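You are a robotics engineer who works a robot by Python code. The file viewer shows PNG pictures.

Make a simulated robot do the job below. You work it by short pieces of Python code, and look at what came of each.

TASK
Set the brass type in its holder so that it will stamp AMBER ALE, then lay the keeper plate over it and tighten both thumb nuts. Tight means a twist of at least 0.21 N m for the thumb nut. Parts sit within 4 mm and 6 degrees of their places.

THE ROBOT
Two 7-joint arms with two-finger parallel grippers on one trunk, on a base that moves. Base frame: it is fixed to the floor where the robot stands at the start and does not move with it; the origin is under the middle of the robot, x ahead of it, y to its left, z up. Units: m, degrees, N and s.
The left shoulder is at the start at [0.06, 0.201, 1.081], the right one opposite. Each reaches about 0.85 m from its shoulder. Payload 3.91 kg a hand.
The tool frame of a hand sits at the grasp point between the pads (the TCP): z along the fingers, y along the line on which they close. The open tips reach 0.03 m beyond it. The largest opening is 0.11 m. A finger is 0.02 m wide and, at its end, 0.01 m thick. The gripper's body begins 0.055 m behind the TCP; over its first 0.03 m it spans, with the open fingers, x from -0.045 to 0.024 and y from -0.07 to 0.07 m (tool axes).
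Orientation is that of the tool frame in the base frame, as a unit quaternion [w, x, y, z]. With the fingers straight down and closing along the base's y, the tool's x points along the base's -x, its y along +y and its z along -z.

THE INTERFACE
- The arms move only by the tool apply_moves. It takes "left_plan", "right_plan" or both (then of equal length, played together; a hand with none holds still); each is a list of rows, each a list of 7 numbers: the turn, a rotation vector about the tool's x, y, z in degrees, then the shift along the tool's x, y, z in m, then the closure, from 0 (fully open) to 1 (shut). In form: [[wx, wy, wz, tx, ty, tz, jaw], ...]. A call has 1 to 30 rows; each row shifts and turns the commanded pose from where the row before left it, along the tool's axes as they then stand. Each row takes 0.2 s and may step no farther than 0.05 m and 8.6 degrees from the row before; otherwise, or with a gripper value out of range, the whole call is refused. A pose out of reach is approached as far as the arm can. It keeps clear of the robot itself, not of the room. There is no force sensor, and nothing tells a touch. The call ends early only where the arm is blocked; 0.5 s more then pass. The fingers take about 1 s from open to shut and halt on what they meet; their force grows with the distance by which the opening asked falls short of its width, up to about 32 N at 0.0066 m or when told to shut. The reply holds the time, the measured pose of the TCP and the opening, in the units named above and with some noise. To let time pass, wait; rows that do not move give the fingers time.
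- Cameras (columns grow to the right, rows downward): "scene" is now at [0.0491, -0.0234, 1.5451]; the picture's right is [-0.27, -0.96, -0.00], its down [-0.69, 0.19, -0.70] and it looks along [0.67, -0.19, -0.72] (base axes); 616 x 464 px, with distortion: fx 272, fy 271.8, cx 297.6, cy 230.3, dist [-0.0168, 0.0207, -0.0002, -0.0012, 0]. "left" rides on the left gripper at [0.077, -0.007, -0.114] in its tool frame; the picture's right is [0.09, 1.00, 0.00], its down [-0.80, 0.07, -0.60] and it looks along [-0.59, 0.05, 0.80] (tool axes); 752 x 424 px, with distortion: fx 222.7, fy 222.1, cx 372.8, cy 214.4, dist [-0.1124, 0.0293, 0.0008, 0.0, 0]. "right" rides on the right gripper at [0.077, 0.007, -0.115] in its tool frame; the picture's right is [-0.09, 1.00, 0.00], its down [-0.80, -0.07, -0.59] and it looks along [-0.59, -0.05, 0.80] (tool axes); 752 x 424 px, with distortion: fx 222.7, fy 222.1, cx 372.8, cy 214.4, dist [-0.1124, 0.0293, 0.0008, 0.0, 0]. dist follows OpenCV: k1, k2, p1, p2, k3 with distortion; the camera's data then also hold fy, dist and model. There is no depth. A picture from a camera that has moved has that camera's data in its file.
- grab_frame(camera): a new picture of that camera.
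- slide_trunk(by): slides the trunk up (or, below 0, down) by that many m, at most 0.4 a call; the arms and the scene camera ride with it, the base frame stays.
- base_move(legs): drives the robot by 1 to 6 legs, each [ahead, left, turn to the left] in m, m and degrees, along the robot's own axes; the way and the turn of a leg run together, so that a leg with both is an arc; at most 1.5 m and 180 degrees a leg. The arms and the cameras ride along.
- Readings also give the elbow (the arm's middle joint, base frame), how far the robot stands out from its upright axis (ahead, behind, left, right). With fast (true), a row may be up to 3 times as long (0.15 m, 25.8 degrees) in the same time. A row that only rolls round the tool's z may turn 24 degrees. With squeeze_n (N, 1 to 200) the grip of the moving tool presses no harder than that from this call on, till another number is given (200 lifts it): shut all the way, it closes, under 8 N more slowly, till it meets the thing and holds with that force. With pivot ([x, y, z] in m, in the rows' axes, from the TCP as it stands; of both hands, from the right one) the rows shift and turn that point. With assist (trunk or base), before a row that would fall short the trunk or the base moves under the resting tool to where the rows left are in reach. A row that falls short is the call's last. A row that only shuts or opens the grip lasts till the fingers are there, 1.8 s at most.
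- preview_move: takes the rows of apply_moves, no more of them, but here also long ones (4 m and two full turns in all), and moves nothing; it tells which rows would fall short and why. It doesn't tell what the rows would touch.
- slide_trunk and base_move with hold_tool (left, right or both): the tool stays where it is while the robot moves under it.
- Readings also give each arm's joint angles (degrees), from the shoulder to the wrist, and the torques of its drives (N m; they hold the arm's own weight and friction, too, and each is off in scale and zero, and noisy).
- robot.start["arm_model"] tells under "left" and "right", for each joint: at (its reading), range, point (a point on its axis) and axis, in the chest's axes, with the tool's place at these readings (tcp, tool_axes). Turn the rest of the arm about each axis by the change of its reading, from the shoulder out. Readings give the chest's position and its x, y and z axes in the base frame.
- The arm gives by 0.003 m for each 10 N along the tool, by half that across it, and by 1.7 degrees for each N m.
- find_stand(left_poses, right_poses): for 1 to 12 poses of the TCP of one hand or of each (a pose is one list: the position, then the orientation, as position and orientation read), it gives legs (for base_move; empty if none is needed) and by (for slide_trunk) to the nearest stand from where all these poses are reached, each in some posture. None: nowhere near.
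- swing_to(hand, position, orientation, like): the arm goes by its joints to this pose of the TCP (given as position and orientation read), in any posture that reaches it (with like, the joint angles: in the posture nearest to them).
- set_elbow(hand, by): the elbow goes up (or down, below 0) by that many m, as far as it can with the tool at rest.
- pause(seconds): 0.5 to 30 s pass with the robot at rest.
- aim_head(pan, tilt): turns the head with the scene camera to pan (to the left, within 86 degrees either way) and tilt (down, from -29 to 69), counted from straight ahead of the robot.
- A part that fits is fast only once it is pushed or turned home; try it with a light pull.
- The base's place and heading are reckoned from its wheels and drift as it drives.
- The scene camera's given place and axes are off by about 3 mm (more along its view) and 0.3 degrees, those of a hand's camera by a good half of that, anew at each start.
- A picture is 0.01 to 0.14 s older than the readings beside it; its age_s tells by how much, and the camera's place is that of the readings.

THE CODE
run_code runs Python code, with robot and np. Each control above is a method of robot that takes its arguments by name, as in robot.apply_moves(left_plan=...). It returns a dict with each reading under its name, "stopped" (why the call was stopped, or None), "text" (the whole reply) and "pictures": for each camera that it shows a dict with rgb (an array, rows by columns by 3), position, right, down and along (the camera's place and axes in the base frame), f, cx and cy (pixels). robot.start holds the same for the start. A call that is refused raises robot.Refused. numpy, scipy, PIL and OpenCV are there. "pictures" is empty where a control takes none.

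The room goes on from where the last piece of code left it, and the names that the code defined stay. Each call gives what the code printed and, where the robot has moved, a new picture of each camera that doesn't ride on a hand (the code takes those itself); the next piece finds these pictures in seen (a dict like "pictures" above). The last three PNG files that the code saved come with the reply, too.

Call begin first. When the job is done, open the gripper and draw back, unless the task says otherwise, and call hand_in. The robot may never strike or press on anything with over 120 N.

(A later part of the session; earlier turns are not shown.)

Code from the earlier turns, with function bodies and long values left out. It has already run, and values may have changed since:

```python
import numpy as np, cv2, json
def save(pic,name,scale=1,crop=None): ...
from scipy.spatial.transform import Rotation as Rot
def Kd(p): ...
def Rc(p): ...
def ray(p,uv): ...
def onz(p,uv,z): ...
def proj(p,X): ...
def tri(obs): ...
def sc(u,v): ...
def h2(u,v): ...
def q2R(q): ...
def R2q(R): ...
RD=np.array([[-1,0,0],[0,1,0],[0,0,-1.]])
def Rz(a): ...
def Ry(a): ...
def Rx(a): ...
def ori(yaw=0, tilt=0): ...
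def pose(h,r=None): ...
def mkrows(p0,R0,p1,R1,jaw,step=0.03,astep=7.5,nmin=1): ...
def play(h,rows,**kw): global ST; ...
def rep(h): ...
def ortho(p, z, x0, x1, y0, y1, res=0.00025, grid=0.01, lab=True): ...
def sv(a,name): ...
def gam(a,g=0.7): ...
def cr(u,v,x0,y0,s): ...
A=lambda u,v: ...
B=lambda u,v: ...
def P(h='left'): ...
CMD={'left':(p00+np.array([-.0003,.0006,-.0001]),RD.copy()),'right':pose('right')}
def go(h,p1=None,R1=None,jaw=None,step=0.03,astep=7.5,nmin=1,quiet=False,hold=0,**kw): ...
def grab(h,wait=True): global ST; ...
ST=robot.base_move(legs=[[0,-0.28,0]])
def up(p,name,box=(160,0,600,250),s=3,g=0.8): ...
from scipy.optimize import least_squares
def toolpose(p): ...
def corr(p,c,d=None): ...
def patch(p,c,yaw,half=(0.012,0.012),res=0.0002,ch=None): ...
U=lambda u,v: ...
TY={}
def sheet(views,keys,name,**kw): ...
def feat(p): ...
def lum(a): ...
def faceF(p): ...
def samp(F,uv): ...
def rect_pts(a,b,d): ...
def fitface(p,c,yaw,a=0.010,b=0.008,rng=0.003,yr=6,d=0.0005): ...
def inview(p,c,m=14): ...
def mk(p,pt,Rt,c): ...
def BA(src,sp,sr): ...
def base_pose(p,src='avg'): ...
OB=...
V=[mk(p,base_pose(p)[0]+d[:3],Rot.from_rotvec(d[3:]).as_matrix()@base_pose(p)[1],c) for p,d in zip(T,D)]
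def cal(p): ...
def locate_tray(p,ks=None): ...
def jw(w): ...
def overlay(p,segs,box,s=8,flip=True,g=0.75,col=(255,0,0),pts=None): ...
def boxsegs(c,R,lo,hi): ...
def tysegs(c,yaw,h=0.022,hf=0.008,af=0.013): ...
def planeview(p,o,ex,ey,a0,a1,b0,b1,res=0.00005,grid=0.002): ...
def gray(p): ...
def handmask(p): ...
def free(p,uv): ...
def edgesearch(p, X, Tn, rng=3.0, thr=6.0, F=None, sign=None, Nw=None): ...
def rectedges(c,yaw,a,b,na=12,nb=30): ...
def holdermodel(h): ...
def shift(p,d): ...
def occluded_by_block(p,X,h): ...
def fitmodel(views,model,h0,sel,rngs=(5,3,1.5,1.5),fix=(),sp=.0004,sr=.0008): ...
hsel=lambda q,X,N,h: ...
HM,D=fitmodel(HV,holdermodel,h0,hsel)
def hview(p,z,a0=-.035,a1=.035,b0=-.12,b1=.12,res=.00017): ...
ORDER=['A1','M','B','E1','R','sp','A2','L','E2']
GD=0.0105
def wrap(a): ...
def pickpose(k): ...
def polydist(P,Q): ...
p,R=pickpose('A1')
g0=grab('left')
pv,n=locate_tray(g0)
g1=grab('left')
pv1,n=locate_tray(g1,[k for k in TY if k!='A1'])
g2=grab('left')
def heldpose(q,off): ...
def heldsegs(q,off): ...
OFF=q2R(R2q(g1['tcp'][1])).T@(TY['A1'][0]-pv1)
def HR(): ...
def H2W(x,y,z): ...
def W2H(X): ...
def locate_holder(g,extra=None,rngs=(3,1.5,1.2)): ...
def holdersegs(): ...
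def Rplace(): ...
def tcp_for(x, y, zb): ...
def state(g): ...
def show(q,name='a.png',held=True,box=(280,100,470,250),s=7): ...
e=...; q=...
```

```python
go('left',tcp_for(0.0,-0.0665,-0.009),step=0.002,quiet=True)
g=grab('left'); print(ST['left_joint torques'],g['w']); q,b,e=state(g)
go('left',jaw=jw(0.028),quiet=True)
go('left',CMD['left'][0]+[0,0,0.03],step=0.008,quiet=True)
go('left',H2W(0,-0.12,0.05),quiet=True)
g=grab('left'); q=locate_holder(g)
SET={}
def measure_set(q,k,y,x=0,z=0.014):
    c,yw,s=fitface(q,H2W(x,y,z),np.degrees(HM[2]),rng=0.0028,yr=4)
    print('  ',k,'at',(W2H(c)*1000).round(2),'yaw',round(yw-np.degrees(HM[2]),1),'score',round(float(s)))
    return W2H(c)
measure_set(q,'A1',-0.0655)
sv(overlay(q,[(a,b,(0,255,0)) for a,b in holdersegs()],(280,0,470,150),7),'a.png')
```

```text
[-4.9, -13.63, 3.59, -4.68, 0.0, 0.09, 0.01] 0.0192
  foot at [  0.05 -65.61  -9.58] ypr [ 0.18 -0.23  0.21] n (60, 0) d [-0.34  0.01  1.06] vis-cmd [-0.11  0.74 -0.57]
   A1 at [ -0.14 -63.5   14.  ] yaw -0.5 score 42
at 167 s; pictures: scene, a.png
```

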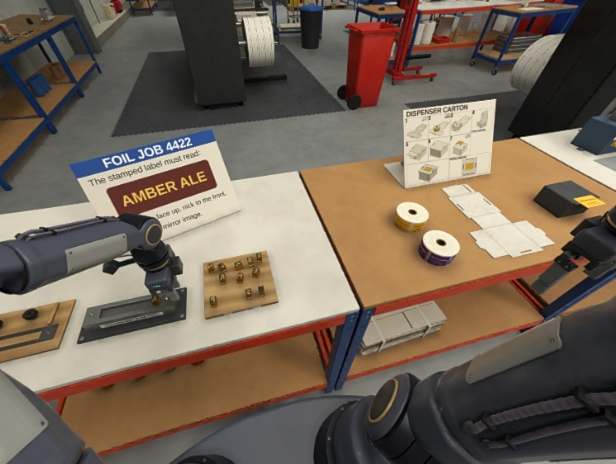

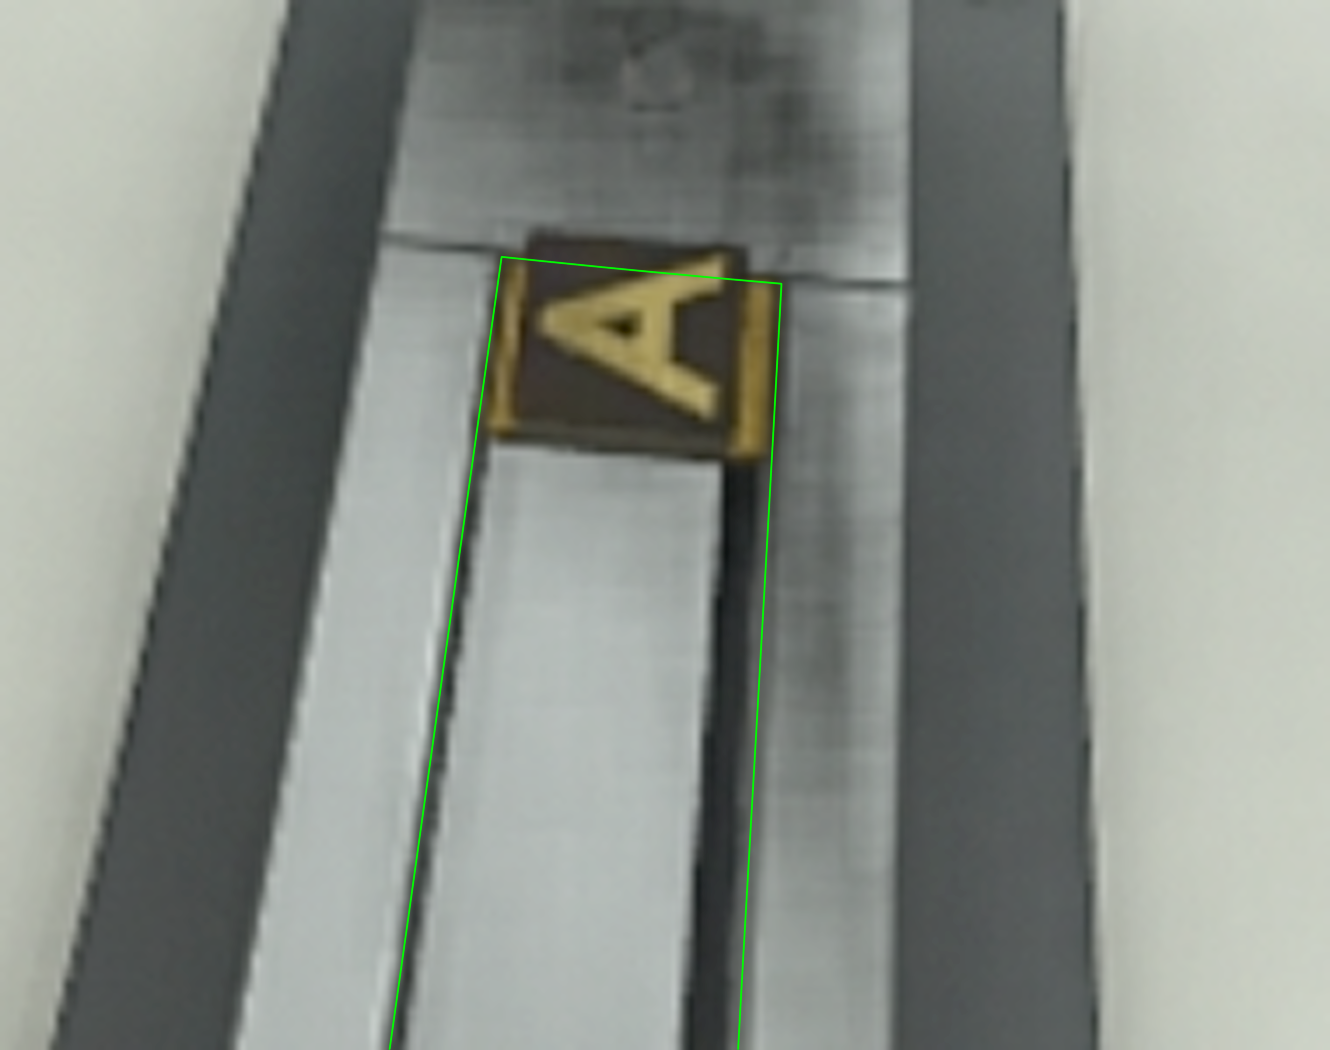

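```python
LZ=0.0004
def lpatch(p,c,yaw,half=(.0094,.0076)): return patch(p,c+np.array([0,0,LZ]),yaw,half,0.0001).astype(np.float32)@np.array([.5,.5,0],np.float32)
TM={}
for k in TY:
    ps=[]
    for o in OB:
        if o[0]!=k: continue
        v=TY[k][0]-V[o[1]]['position']; cs=-v[2]/np.linalg.norm(v)
        if cs>0.85:
            a=lpatch(V[o[1]],*TY[k]); ps.append((a-a.mean())/a.std())
    TM[k]=np.mean(ps,0).astype(np.float32)
def match(q,k,c,yaw,rng=0.004,yr=(0,)):
    best=None
    for dy in yr:
        a=lpatch(q,c,yaw+dy,(.0094+rng,.0076+rng)); r=cv2.matchTemplate(a,TM[k],cv2.TM_CCOEFF_NORMED)
        i,j=np.unravel_index(r.argmax(),r.shape); n=(r.shape[0]-1)/2,(r.shape[1]-1)/2
        if best is None or r.max()>best[2]: best=(c+Rz(yaw+dy)@np.array([-(i-n[0])*1e-4,-(j-n[1])*1e-4,0]),yaw+dy,float(r.max()))
    return best
def measure_set(q,k,y,x=0,z=0.014):
    c,yw,s=match(q,k,H2W(x,y,z),np.degrees(HM[2]),yr=np.arange(-4,4.1,1))
    print('  ',k,'at',(W2H(c)*1000).round(2),'yaw',round(yw-np.degrees(HM[2]),1),'score',round(s,2))
    return W2H(c)
measure_set(q,'A1',-0.0655)
ONTRAY=set(TY)-{'A1'}
def locate_tray2(g,ks):
    q=cal(g); obs=[]
    for k in ks:
        if inview(q,TY[k][0]):
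            cs=TY[k][0]+np.array([[x,y,0] for x in(-.008,0,.008) for y in (-.007,0,.007)])@Rz(TY[k][1]).T
            if not free(q,proj(q,cs)).all(): continue
            cc,yw,s=fitface(q,*TY[k],rng=0.0016,yr=0)
            if s>20: obs.append((TY[k][0],proj(q,cc)))
    if not obs: return q
    def res(d): return np.r_[((proj(shift(g,d),[o[0] for o in obs])-[o[1] for o in obs])/.25).ravel(),d[:3]/.0005,d[3:]/.0006]
    d=least_squares(res,np.zeros(6),loss='soft_l1',x_scale=.001).x
    q=shift(g,d); q['n']=len(obs); return q
def pick(k,opening=0.029,xoff=0.003):
    global OFF
    c,yw=TY[k]; R=ori(wrap(yw-90),0); p=c+R@np.array([xoff,0,0])+np.array([0,0,0.03-GD])
    go('left',[*CMD['left'][0][:2],0.975],quiet=True)
    # turn by the short way about yaw 0 so that the wrist does not wind up
    y0=Rot.from_matrix(CMD['left'][1]@RD.T).as_euler('ZYX',degrees=True)[0]; y1=wrap(yw-90)
    tgt=np.array([p[0],p[1],0.975])
    if abs(y1-y0)>150: go('left',(CMD['left'][0]+tgt)/2,ori((y0+y1)/2,0),quiet=True)
    go('left',tgt,R,jaw=jw(opening),quiet=True)
    go('left',p+[0,0,0.018],R,step=0.012,quiet=True)
    g=grab('left'); q=locate_tray2(g,ONTRAY)
    cc,y2,s=fitface(q,c,yw,rng=0.002,yr=2)
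    e=q['tool'][0]-CMD['left'][0]
    print(k,'hover err',(e*1000).round(2),'type moved',((cc-c)*1000).round(2),round(y2-yw,1),round(float(s)),'n',q.get('n'))
    assert np.linalg.norm(cc-c)<0.0018 and np.linalg.norm(e)<0.0025
    go('left',p-e*0.5,R,step=0.006,quiet=True)
    g0=grab('left'); q0=locate_tray2(g0,ONTRAY-{k})
    go('left',jaw=1.0,squeeze_n=18,quiet=True)
    g1=grab('left'); ONTRAY.discard(k); q1=locate_tray2(g1,ONTRAY)
    pt,Rt=q1['tool']; OFF=Rt.T@(c-pt); print('  grip',g1['w'],'OFF',(OFF*1000).round(2)); OFF[1]=0
    assert 0.018<g1['w']<0.0205
    go('left',CMD['left'][0]+[0,0,0.02],step=0.007,quiet=True)
    go('left',[*CMD['left'][0][:2],0.975],quiet=True)
    g2=grab('left'); q2=cal(g2)
    if k!='sp':
        ch,Rh=heldpose(q2,OFF); cm,ym,s=match(q2,k,ch,np.degrees(np.arctan2(Rh[1,0],Rh[0,0])),rng=0.002)
        print('  held letter off (type axes)',(Rh.T@(cm-ch)*1000).round(2),round(s,2))
    sv(np.hstack([overlay(q,tysegs(c,yw,.024,.01),(320,130,430,240),6),overlay(q2,heldsegs(q2,OFF),(320,130,430,240),6)]),'a.png')
def place(k,i,gap=0.004,over=0.0008,yfin=None):
    yfin=-0.0655+0.016*i if yfin is None else yfin
    y=yfin+gap
    y0=Rot.from_matrix(CMD['left'][1]@RD.T).as_euler('ZYX',degrees=True)[0]
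    tgt=tcp_for(0,y,0.035)
    if abs(y0+91)>150: go('left',(CMD['left'][0]+tgt)/2,ori((y0-91)/2,0),quiet=True)
    go('left',tgt,Rplace(),quiet=True)
    go('left',tcp_for(0,y,0.017),step=0.008,quiet=True)
    q,b,e=state(grab('left')); dx=-0.6*b[0]; dy=-0.5*(b[1]-y)
    go('left',tcp_for(dx,y+dy,0.004),step=0.005,quiet=True)
    for it in range(4):
        q,b,e=state(grab('left'))
        if abs(b[0])<0.0005: break
        dx-=b[0]*0.8; go('left',tcp_for(dx,y+dy,0.004-0.001*((it+1)%2)),quiet=True)
    qh=q
    for zb in (-0.003,-0.0088):
        go('left',tcp_for(dx,y+dy,zb),step=0.003,quiet=True)
        q,b,e=state(grab('left'))
        if b[2]-zb>0.0013:
            show(q,'b.png'); raise RuntimeError('high')
    go('left',tcp_for(dx,yfin-over+dy,-0.0088),step=0.002,quiet=True)
    q,b,e=state(grab('left')); print('  ',ST['left_joint torques'])
    sv(np.hstack([overlay(z,[(a_,b_,(0,255,0)) for a_,b_ in holdersegs()[:12]]+heldsegs(z,OFF),(320,130,430,240),6) for z in (qh,q)]),'b.png')
    go('left',jaw=jw(0.028),quiet=True)
    go('left',CMD['left'][0]+[0,0,0.02],step=0.007,quiet=True)
    go('left',H2W(0,yfin-0.075,0.062),quiet=True)
    q=locate_holder(grab('left'))
    for j in range(max(0,i-2),i+1):
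        if ORDER[j]!='sp': measure_set(q,ORDER[j],-0.0655+0.016*j)
    sv(overlay(q,[(a_,b_,(0,255,0)) for a_,b_ in holdersegs()[:12]],(290,0,460,180),6),'c.png')
pick('M'); place('M',1)
```

```text
A1 at [  0.31 -65.79  14.  ] yaw 1.0 score 0.98
M hover err [-0.09  0.48 -0.32] type moved [-0.3  0.6  0. ] 3.0 30 n 5
  grip 0.0194 OFF [-3.07  0.42 18.9 ]
  held letter off (type axes) [ 0.2 -0.5  0. ] 0.95
  foot at [  0.53 -44.49  15.39] ypr [-0.02 -0.21  0.11] n (63, 0) d [-0.02  0.   -0.32] vis-cmd [ 0.39  0.92 -1.6 ]
  foot at [  0.01 -45.28   3.36] ypr [-0.   -0.17  0.03] n (62, 0) d [-0.11  0.    0.09] vis-cmd [ 0.21  0.69 -0.64]
  foot at [  0.06 -45.26  -2.91] ypr [-0.04 -0.22 -0.03] n (61, 0) d [ 0.3  -0.01  0.17] vis-cmd [0.23 0.76 0.09]
  foot at [  0.03 -45.25  -8.63] ypr [ 0.   -0.16  0.08] n (60, 0) d [-0.2   0.    0.24] vis-cmd [0.25 0.69 0.18]
  foot at [ -0.15 -48.29  -8.87] ypr [ 0.08 -0.25  0.17] n (61, 0) d [-0.59  0.01 -0.04] vis-cmd [ 0.02  2.39 -0.06]
   [-5.84, -13.31, 4.63, -4.0, 0.45, 0.01, -0.04]
   A1 at [  0.3 -66.   14. ] yaw 0.0 score 0.99
   M at [  0.1 -49.6  14. ] yaw 0.0 score 0.97
at 189 s; pictures: scene, a.png, b.png, c.png
```

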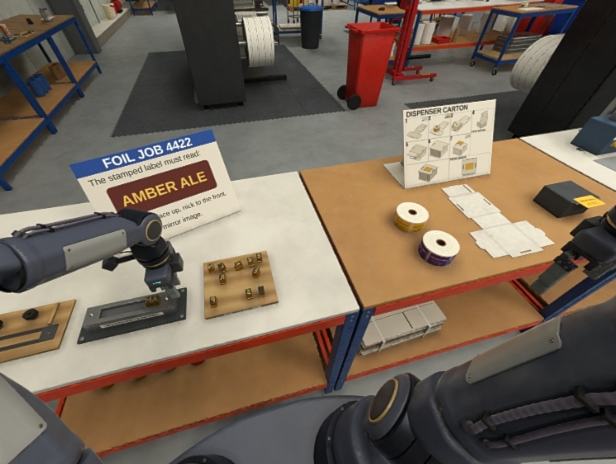

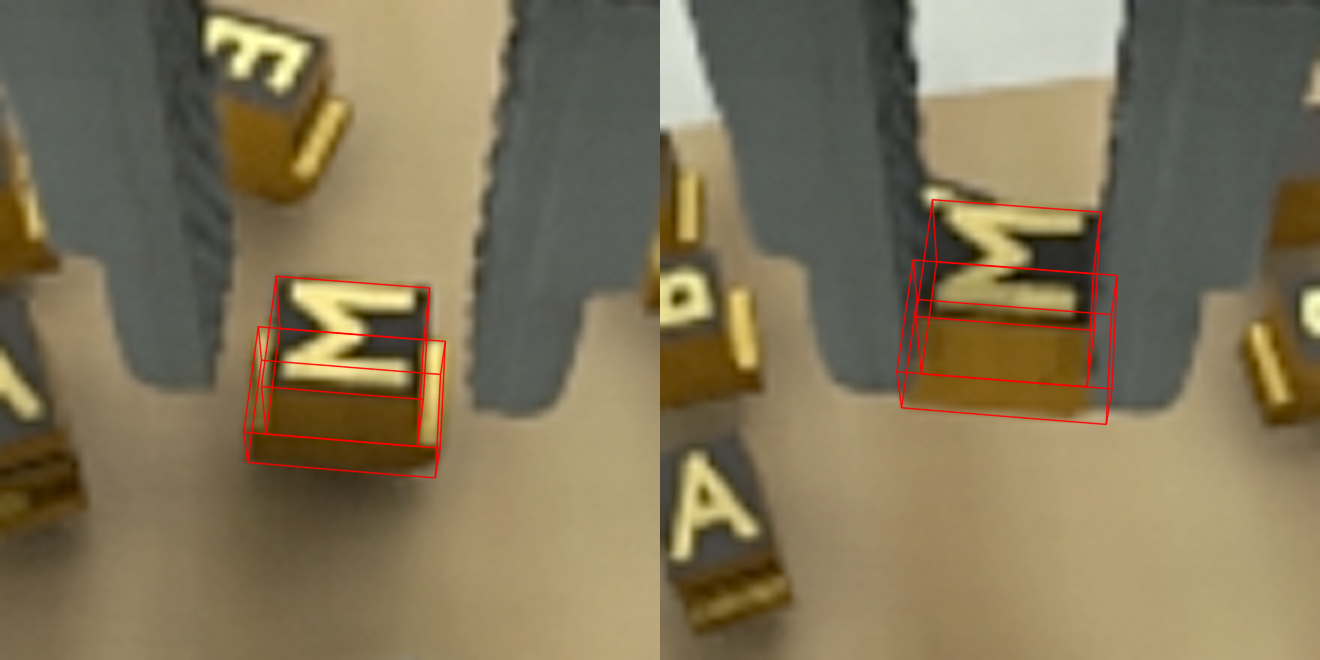

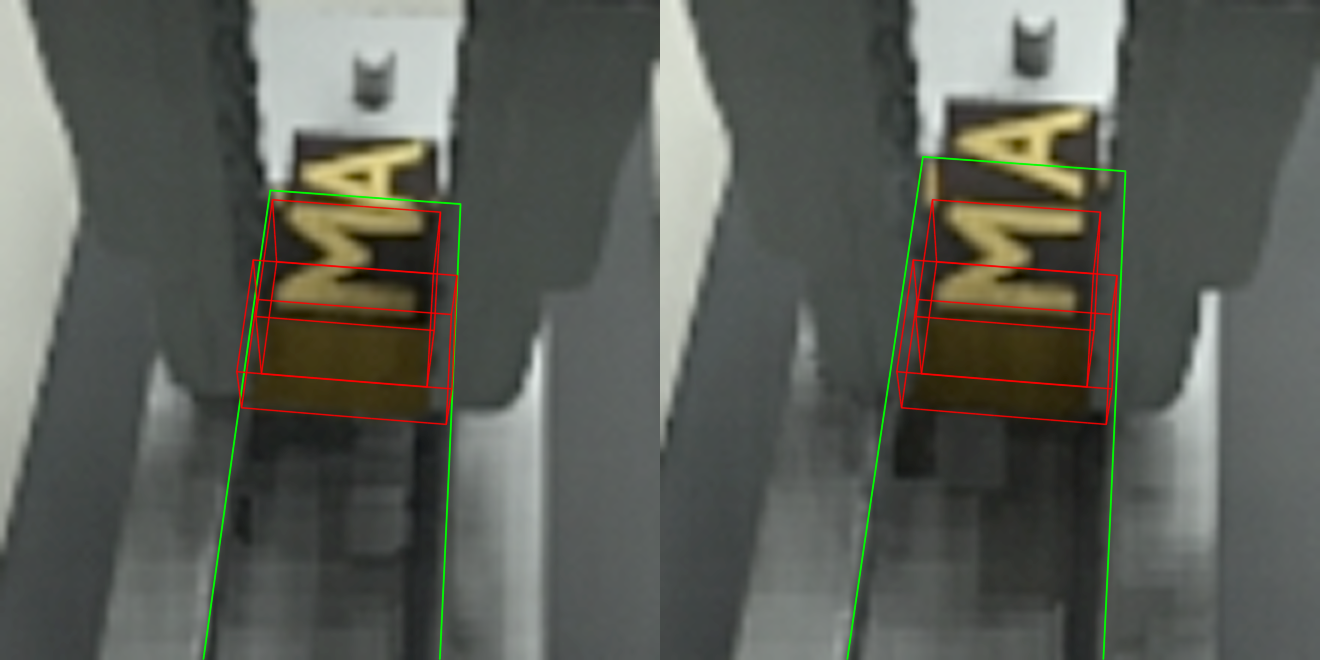

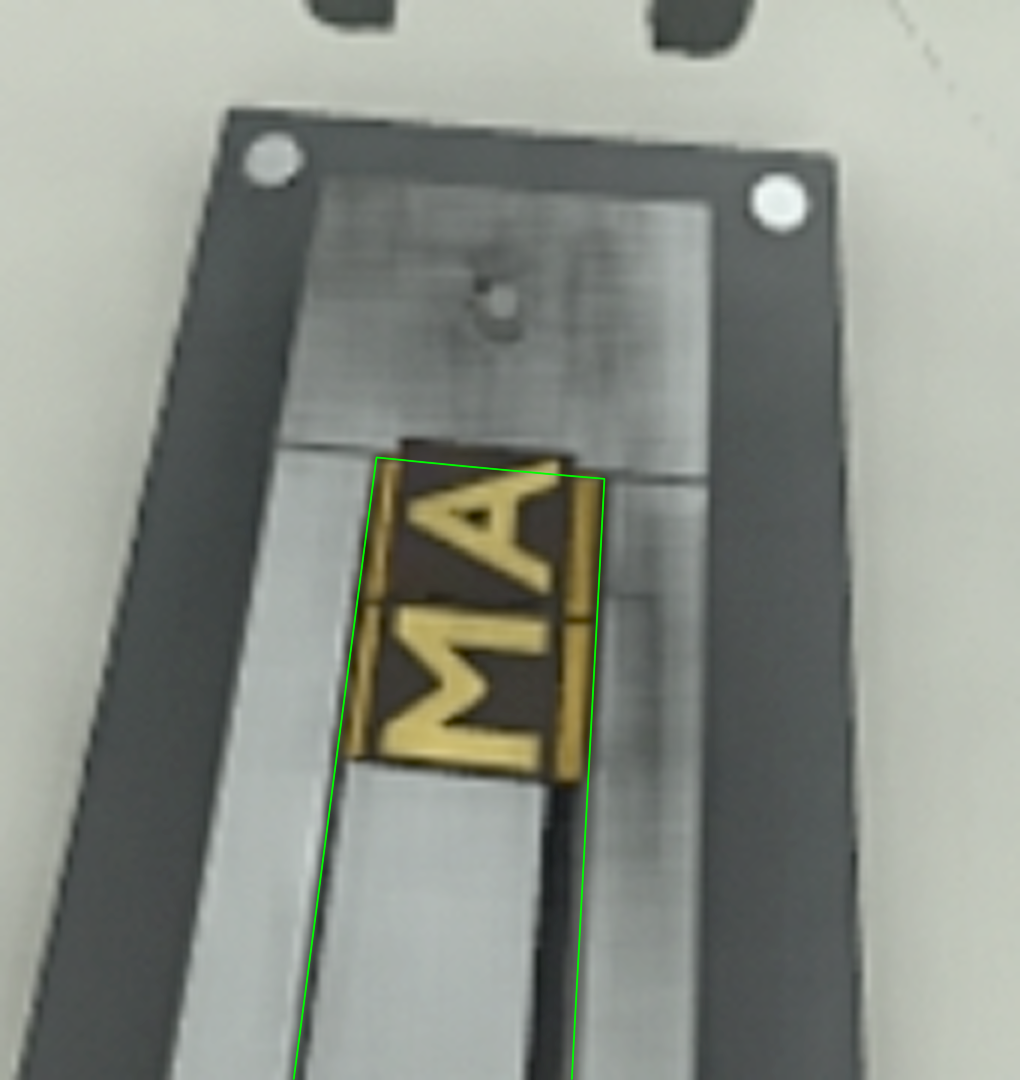

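```python
pick('B',opening=0.028); rep('left')
```

```text
B hover err [ 0.2  -0.23  0.91] type moved [-0.1  0.4  0. ] -1.0 30 n 5
  grip 0.0195 OFF [-3.21  0.55 19.63]
  held letter off (type axes) [ 0.1 -0.5  0. ] 0.89
left p [ 0.6869 -0.5916  0.9757] ypr [92.9  0.2  0.2] w 0.0195 q [-32.1, 61.5, -15.1, 57.2, -5.1, 70.3, 118.8] t 203.3
at 203 s; pictures: scene, a.png
```

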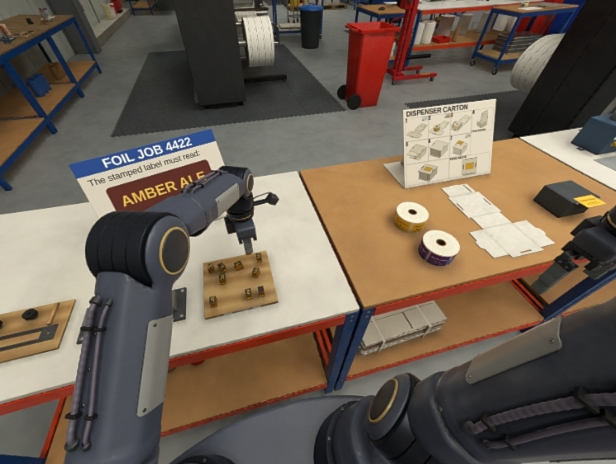

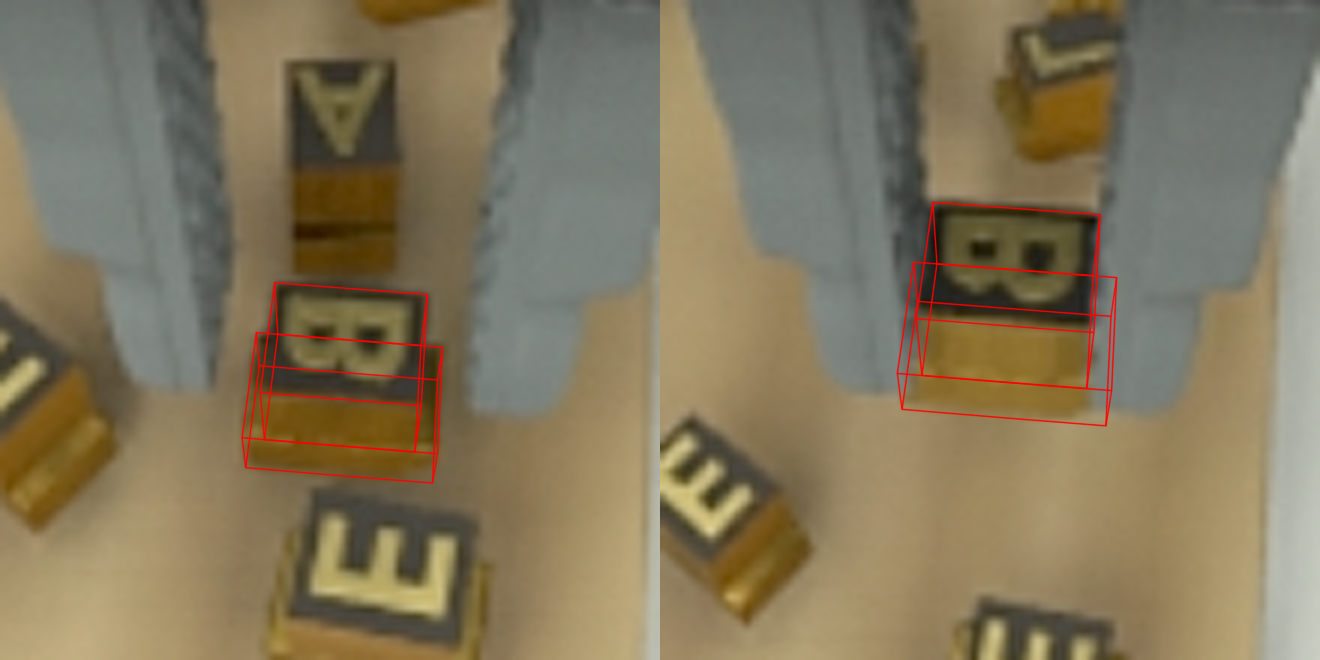

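```python
place('B',2)
```

```text
foot at [  0.31 -28.42  16.54] ypr [ 0.17 -0.39 -0.2 ] n (64, 0) d [-0.05  0.   -0.23] vis-cmd [ 0.02  1.23 -0.47]
  foot at [  0.06 -30.15   3.97] ypr [ 0.15 -0.39 -0.22] n (61, 0) d [-0.06  0.   -0.71] vis-cmd [-0.06  0.06 -0.05]
  foot at [  0.03 -29.44  -4.16] ypr [ 0.12 -0.4  -0.29] n (60, 0) d [ 0.02 -0.    0.25] vis-cmd [-0.08  0.83 -1.18]
  foot at [  0.23 -28.86  -9.39] ypr [ 0.15 -0.47 -0.19] n (60, 0) d [-0.55  0.01 -0.77] vis-cmd [ 0.07  1.33 -0.61]
  foot at [  0.22 -32.92  -9.35] ypr [ 0.13 -0.44 -0.22] n (59, 0) d [ 0.1  -0.    0.35] vis-cmd [ 0.11  2.09 -0.57]
   [-5.17, -12.31, 3.75, -3.63, 0.29, -0.07, -0.01]
   A1 at [  0.3 -65.8  14. ] yaw 0.0 score 0.98
   M at [ -0.1 -49.5  14. ] yaw 0.0 score 0.97
   B at [  0.2 -33.5  14. ] yaw 0.0 score 0.99
at 220 s; pictures: scene, b.png, c.png
```

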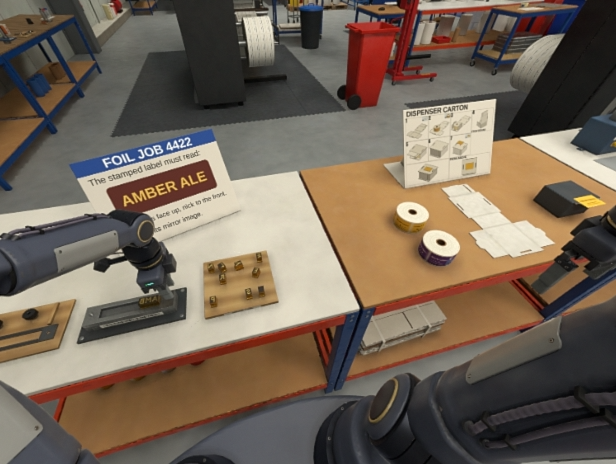

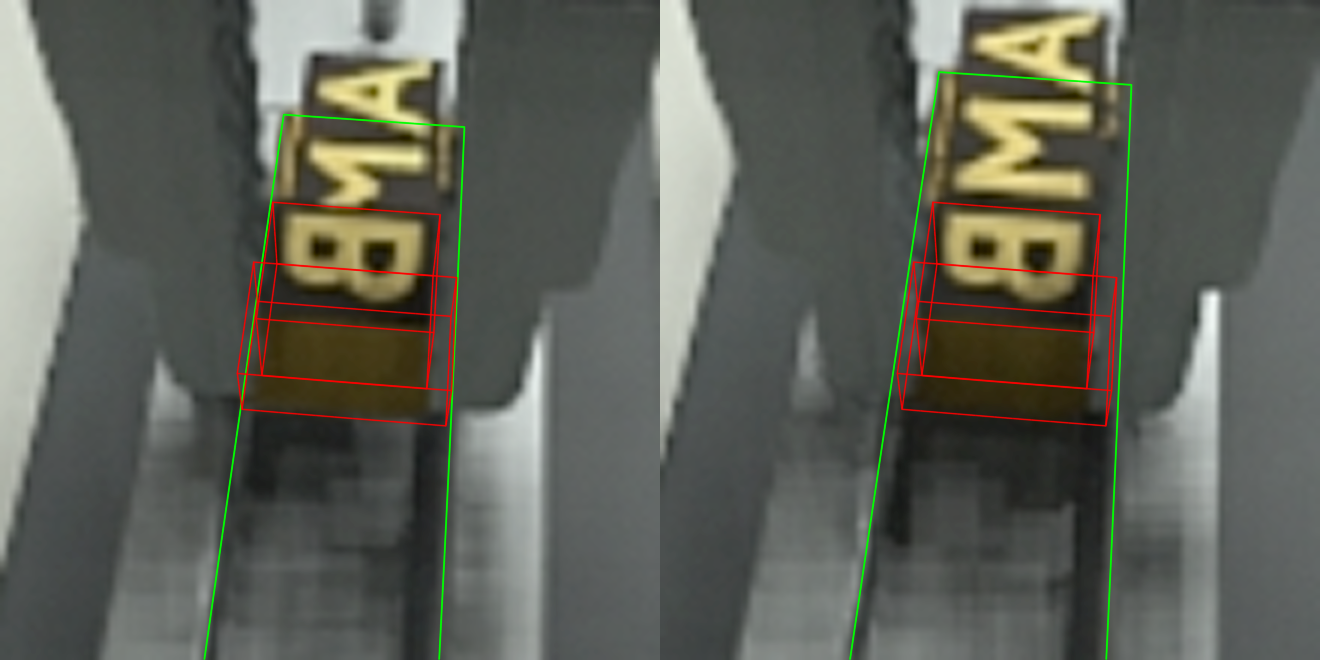

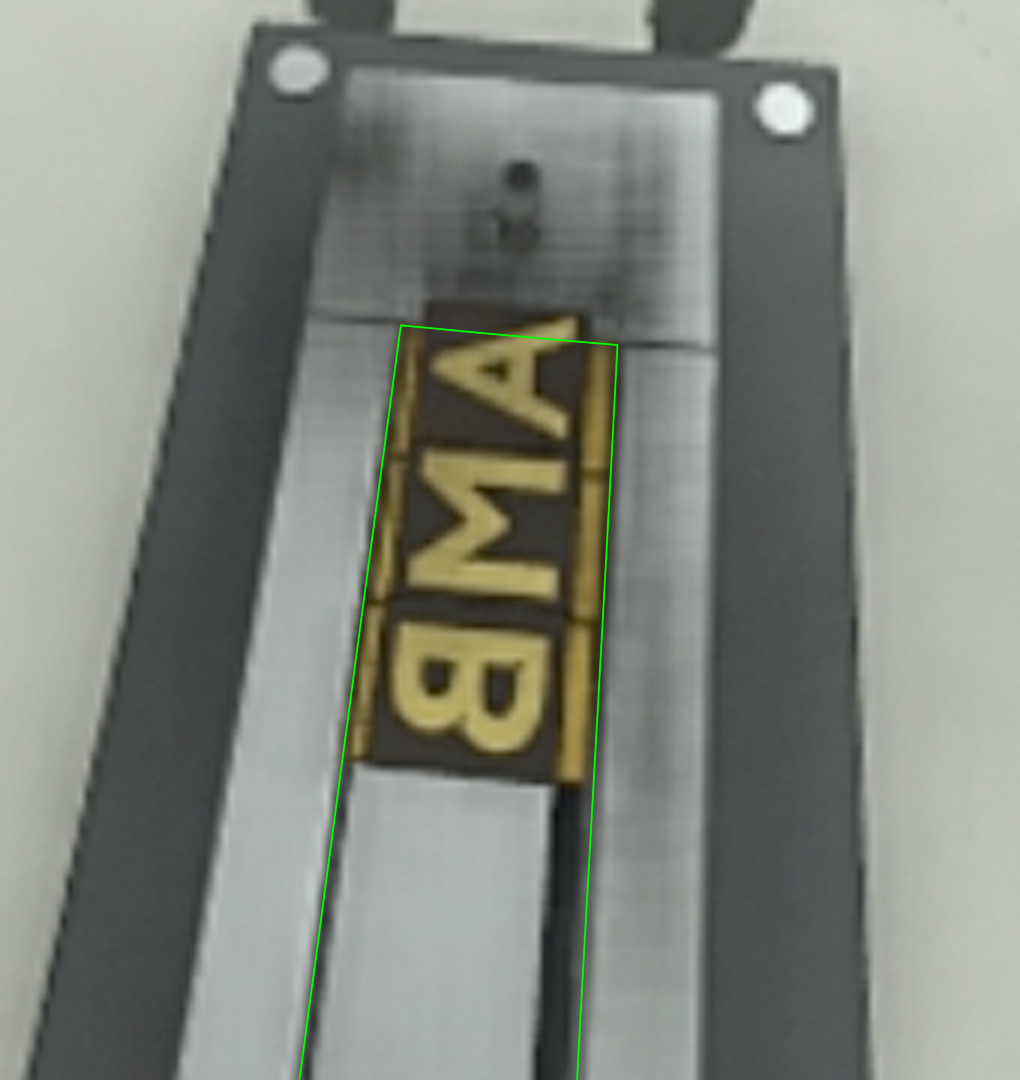

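```python
pick('E1'); place('E1',3)
```

```text
E1 hover err [-0.07  0.57 -0.6 ] type moved [ 0.3 -0.1  0. ] -2.0 50 n 6
  grip 0.0192 OFF [-3.04 -0.37 18.79]
  held letter off (type axes) [-0.  -0.1  0. ] 0.96
  foot at [  0.24 -12.83  16.87] ypr [-0.18 -0.18 -0.19] n (64, 0) d [-0.42  0.01 -0.36] vis-cmd [ 0.14  0.81 -0.14]
  foot at [  0.22 -12.57   3.71] ypr [-0.15 -0.14 -0.15] n (61, 0) d [-0.78  0.01  0.15] vis-cmd [ 0.3   1.37 -0.3 ]
  foot at [  0.07 -13.81  -3.85] ypr [-0.23 -0.21 -0.17] n (61, 0) d [-0.2   0.   -0.13] vis-cmd [ 0.08  0.15 -0.86]
  foot at [  0.02 -13.36  -9.4 ] ypr [-0.22 -0.2  -0.12] n (60, 0) d [-0.57  0.01 -0.48] vis-cmd [ 0.04  0.56 -0.6 ]
  foot at [  0.15 -17.4   -9.59] ypr [-0.16 -0.25 -0.05] n (60, 0) d [-0.06  0.    0.07] vis-cmd [ 0.14  1.27 -0.79]
   [-5.06, -12.94, 3.78, -3.49, 0.3, 0.16, -0.05]
   M at [ -0.1 -49.7  14. ] yaw 0.0 score 0.96
   B at [  0.1 -33.8  14. ] yaw 0.0 score 0.99
   E1 at [ -0.2 -17.2  14. ] yaw 0.0 score 0.98
at 243 s; pictures: scene, a.png, b.png, c.png
```

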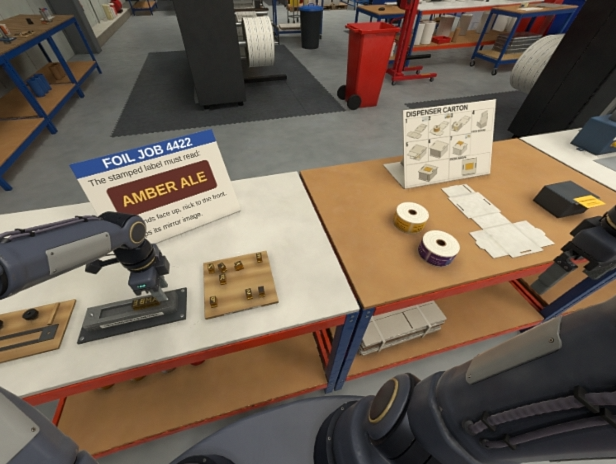

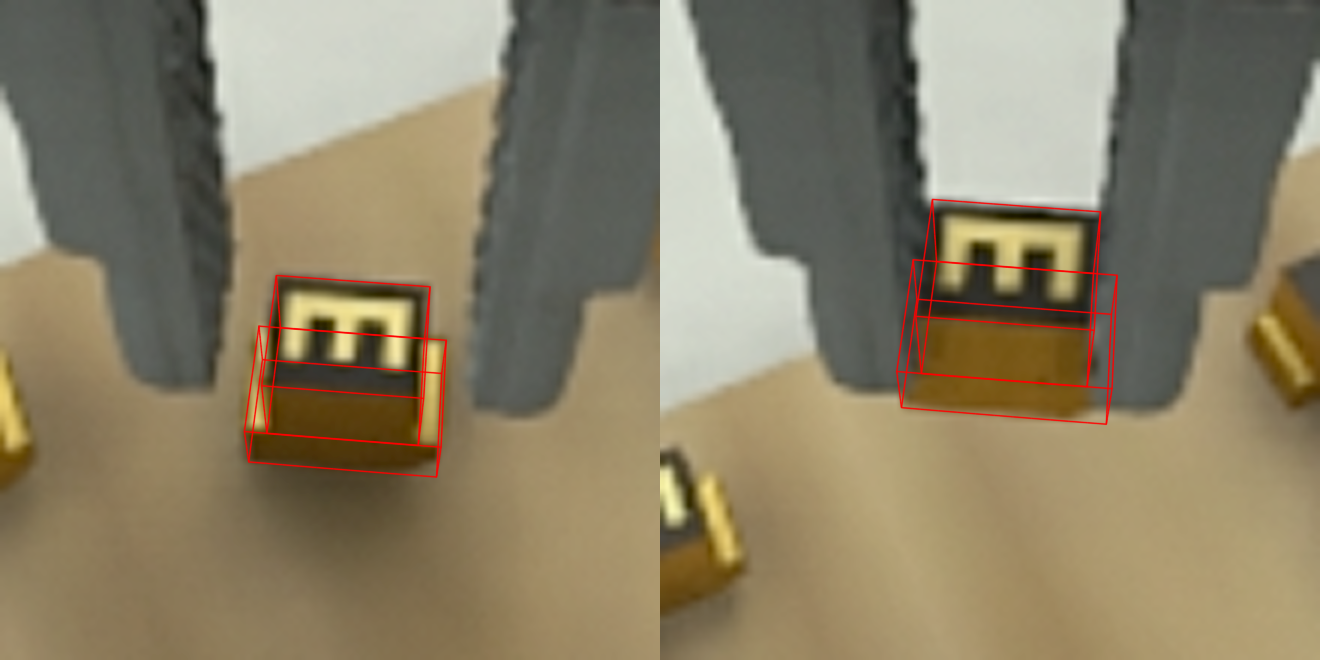

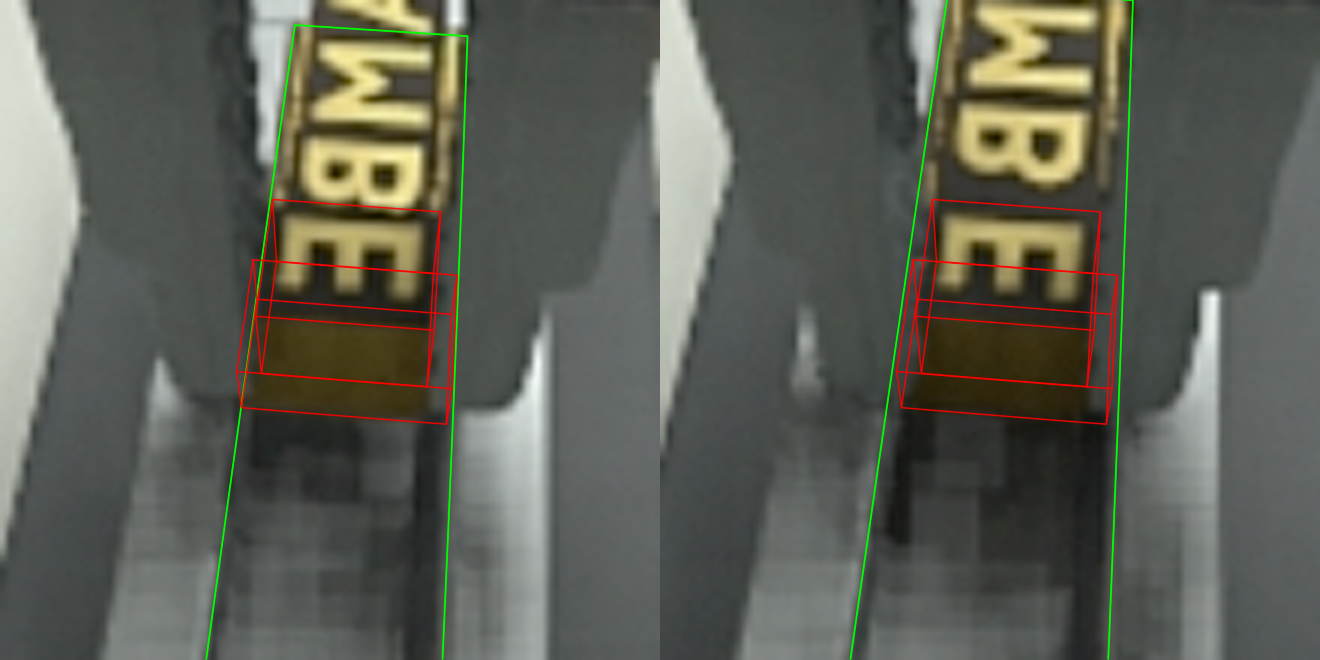

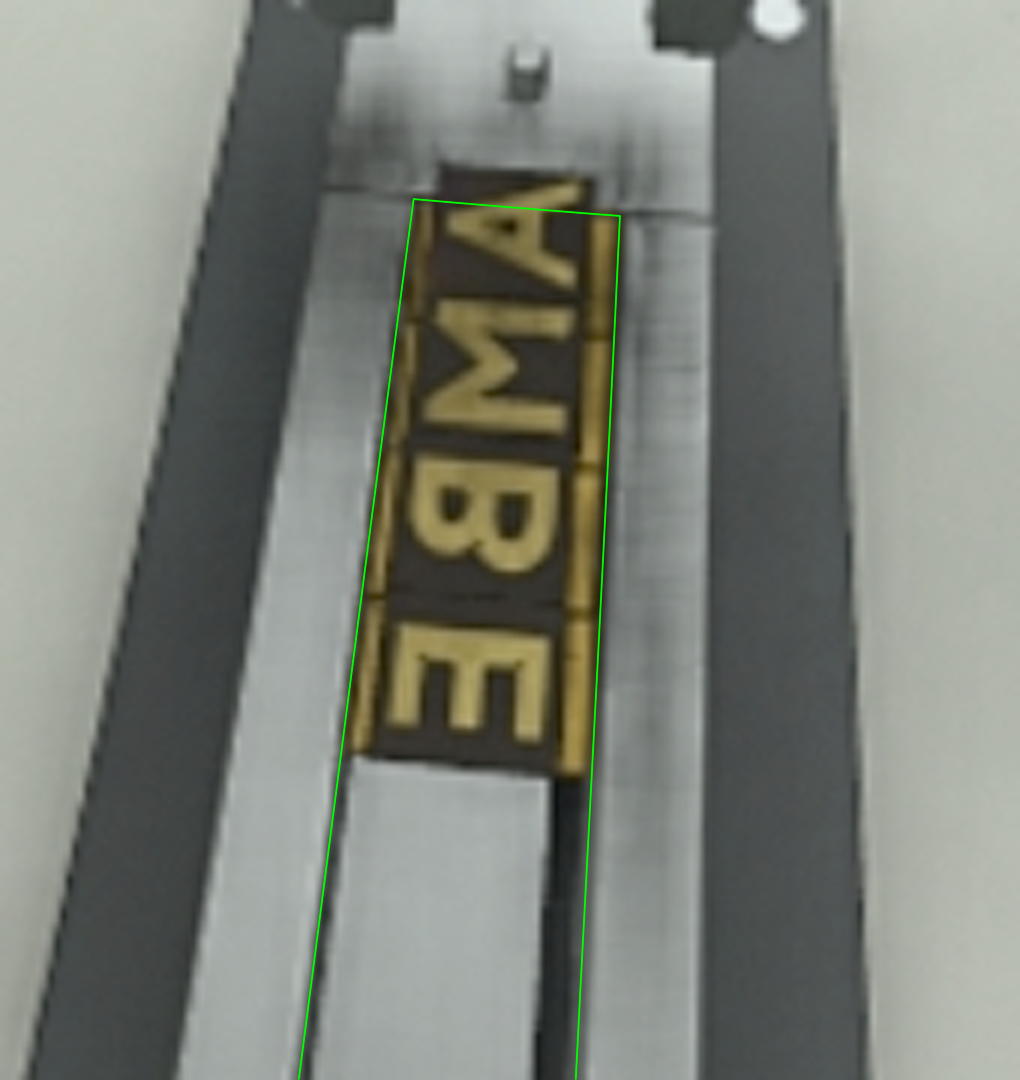

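```python
pick('R',opening=0.026); place('R',4)
```

```text
R hover err [-0.08  0.13 -0.24] type moved [-0.2 -0.4  0. ] 1.5 43 n 3
  grip 0.0196 OFF [-2.87  0.07 19.49]
  held letter off (type axes) [ 0.1 -1.2  0. ] 0.94
  foot at [ 0.15  3.58 16.96] ypr [-0.07 -0.08 -0.05] n (75, 12) d [-0.38  0.09 -0.37] vis-cmd [ 0.11  1.12 -0.04]
  foot at [-0.02  2.8   4.93] ypr [-0.12 -0.   -0.25] n (71, 12) d [-0.18  1.33  0.  ] vis-cmd [0.09 1.03 0.91]
  foot at [-0.17  1.36 -2.84] ypr [-0.05 -0.05 -0.1 ] n (60, 0) d [-0.5   0.01 -0.45] vis-cmd [-0.13 -0.52  0.16]
  foot at [-0.12  1.68 -8.38] ypr [-0.05  0.01 -0.14] n (60, 0) d [ 0.03 -0.    0.08] vis-cmd [-0.02 -0.18  0.41]
  foot at [ 0.03  0.05 -8.02] ypr [ 0.06 -0.07  0.11] n (63, 2) d [1.05 0.39 0.16] vis-cmd [0.12 2.81 0.78]
   [-6.02, -13.12, 4.83, -3.42, 0.66, 0.12, -0.04]
   B at [  0.11 -34.2   14.  ] yaw 1.0 score 0.98
   E1 at [ -0.3 -17.5  14. ] yaw 0.0 score 0.99
   R at [ 0.1 -1.6 14. ] yaw 0.0 score 0.98
at 266 s; pictures: scene, a.png, b.png, c.png
```

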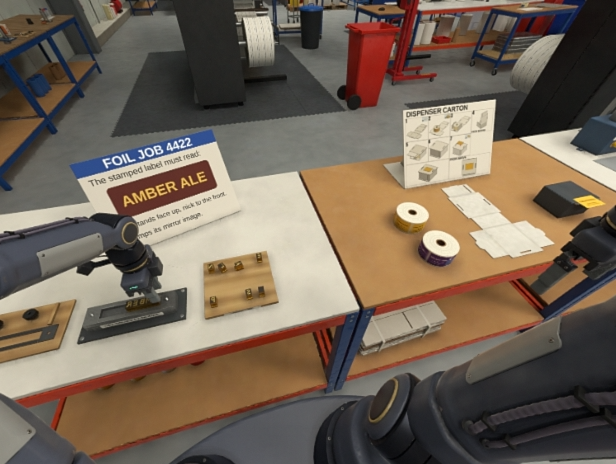

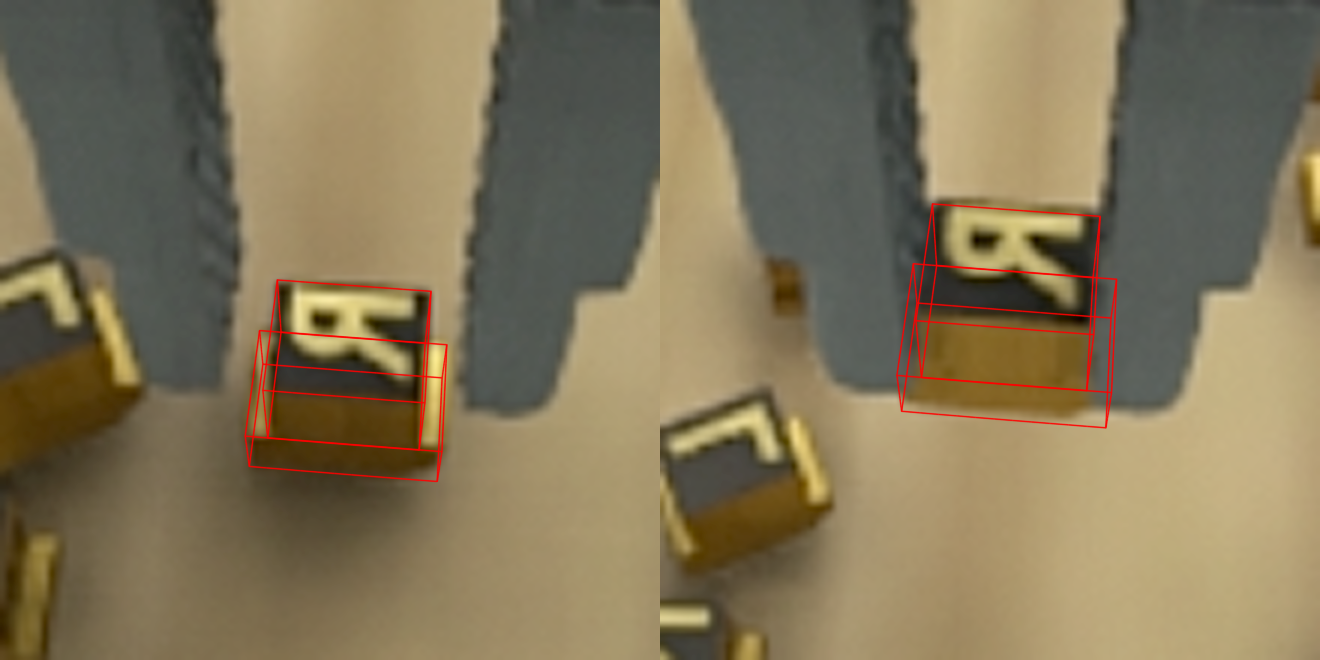

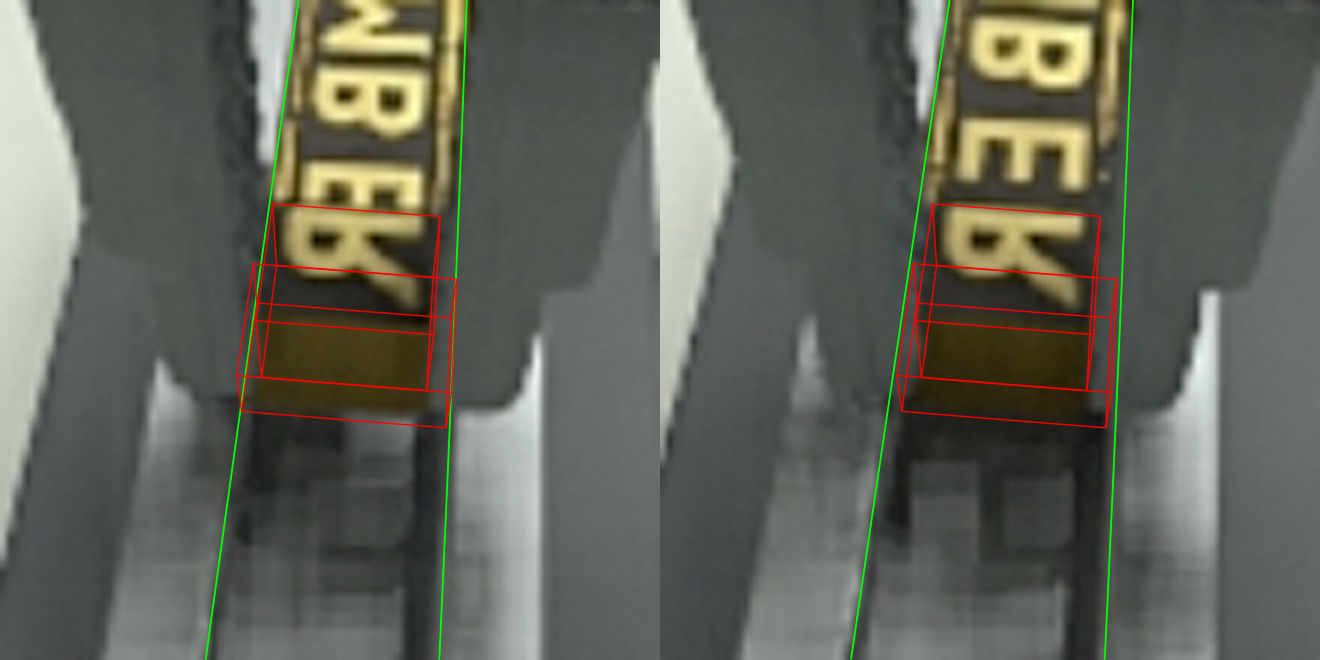

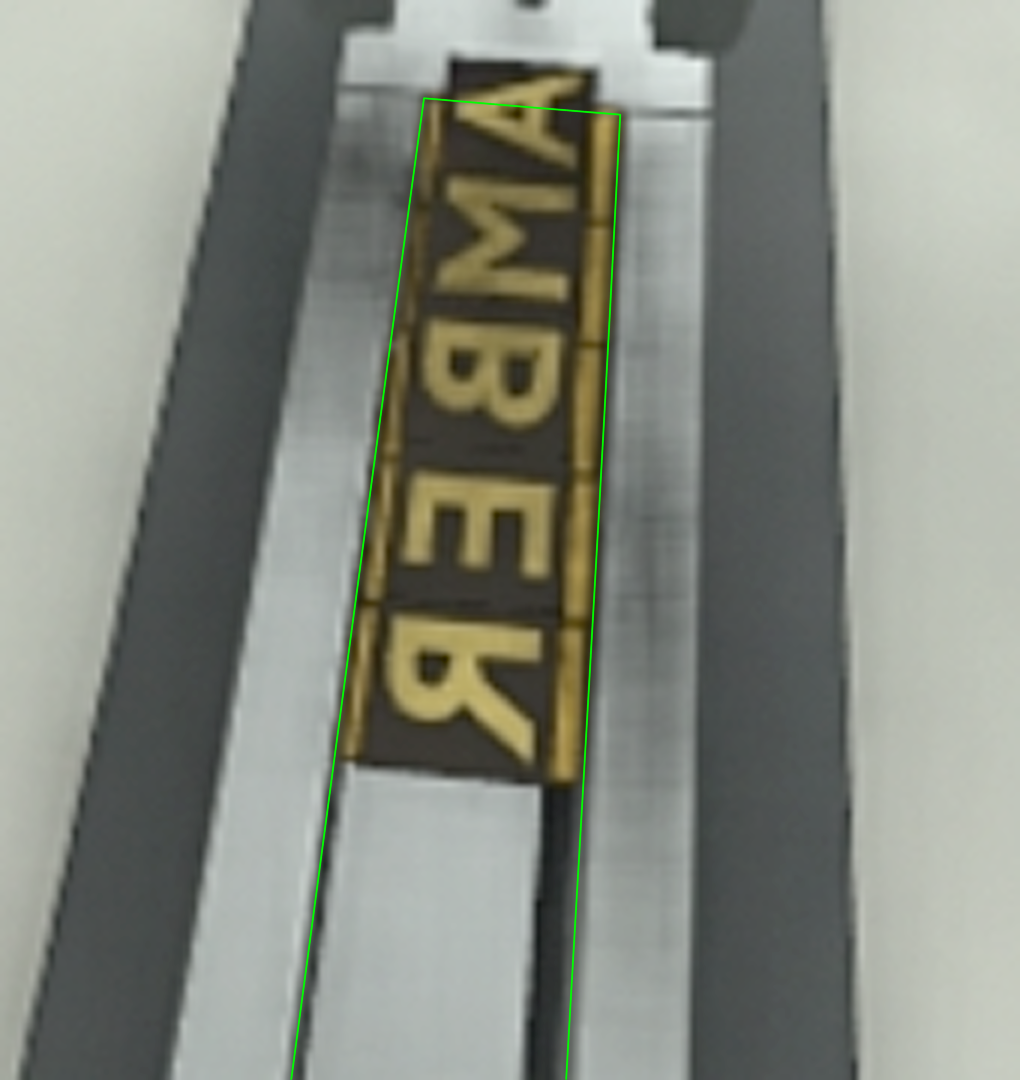

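```python
pick('sp'); place('sp',5)
```

```text
sp hover err [-0.39  0.5  -0.39] type moved [0. 0. 0.] -2.5 50 n 5
  grip 0.019 OFF [-2.28  0.1  20.78]
  foot at [-0.95 17.1  17.36] ypr [-0.01 -0.11 -0.2 ] n (65, 8) d [ 0.43 -0.44 -0.33] vis-cmd [-1.05 -1.22  0.35]
  foot at [ 0.33 20.4   3.91] ypr [-0.02 -0.1  -0.17] n (78, 24) d [0.11 1.37 0.19] vis-cmd [-0.28  1.34 -0.1 ]
  foot at [ 0.14 20.54 -1.75] ypr [-0.01 -0.09 -0.13] n (77, 23) d [ 0.08  1.19 -0.28] vis-cmd [-0.47  1.46  1.24]
  foot at [ 0.31 20.3  -7.5 ] ypr [ 0.03 -0.12 -0.21] n (74, 20) d [-0.41  1.53 -0.19] vis-cmd [-0.33  1.27  1.29]
  foot at [-0.07 15.57 -7.7 ] ypr [ 0.02 -0.15 -0.1 ] n (71, 14) d [-0.67  1.44 -0.27] vis-cmd [-0.73  1.27  1.1 ]
   [-4.75, -13.91, 3.78, -4.55, 0.11, 0.08, -0.04]
   E1 at [ -0.2 -17.6  14. ] yaw 0.0 score 0.99
   R at [ 0.1 -1.8 14. ] yaw 0.0 score 0.98
at 291 s; pictures: scene, a.png, b.png, c.png
```

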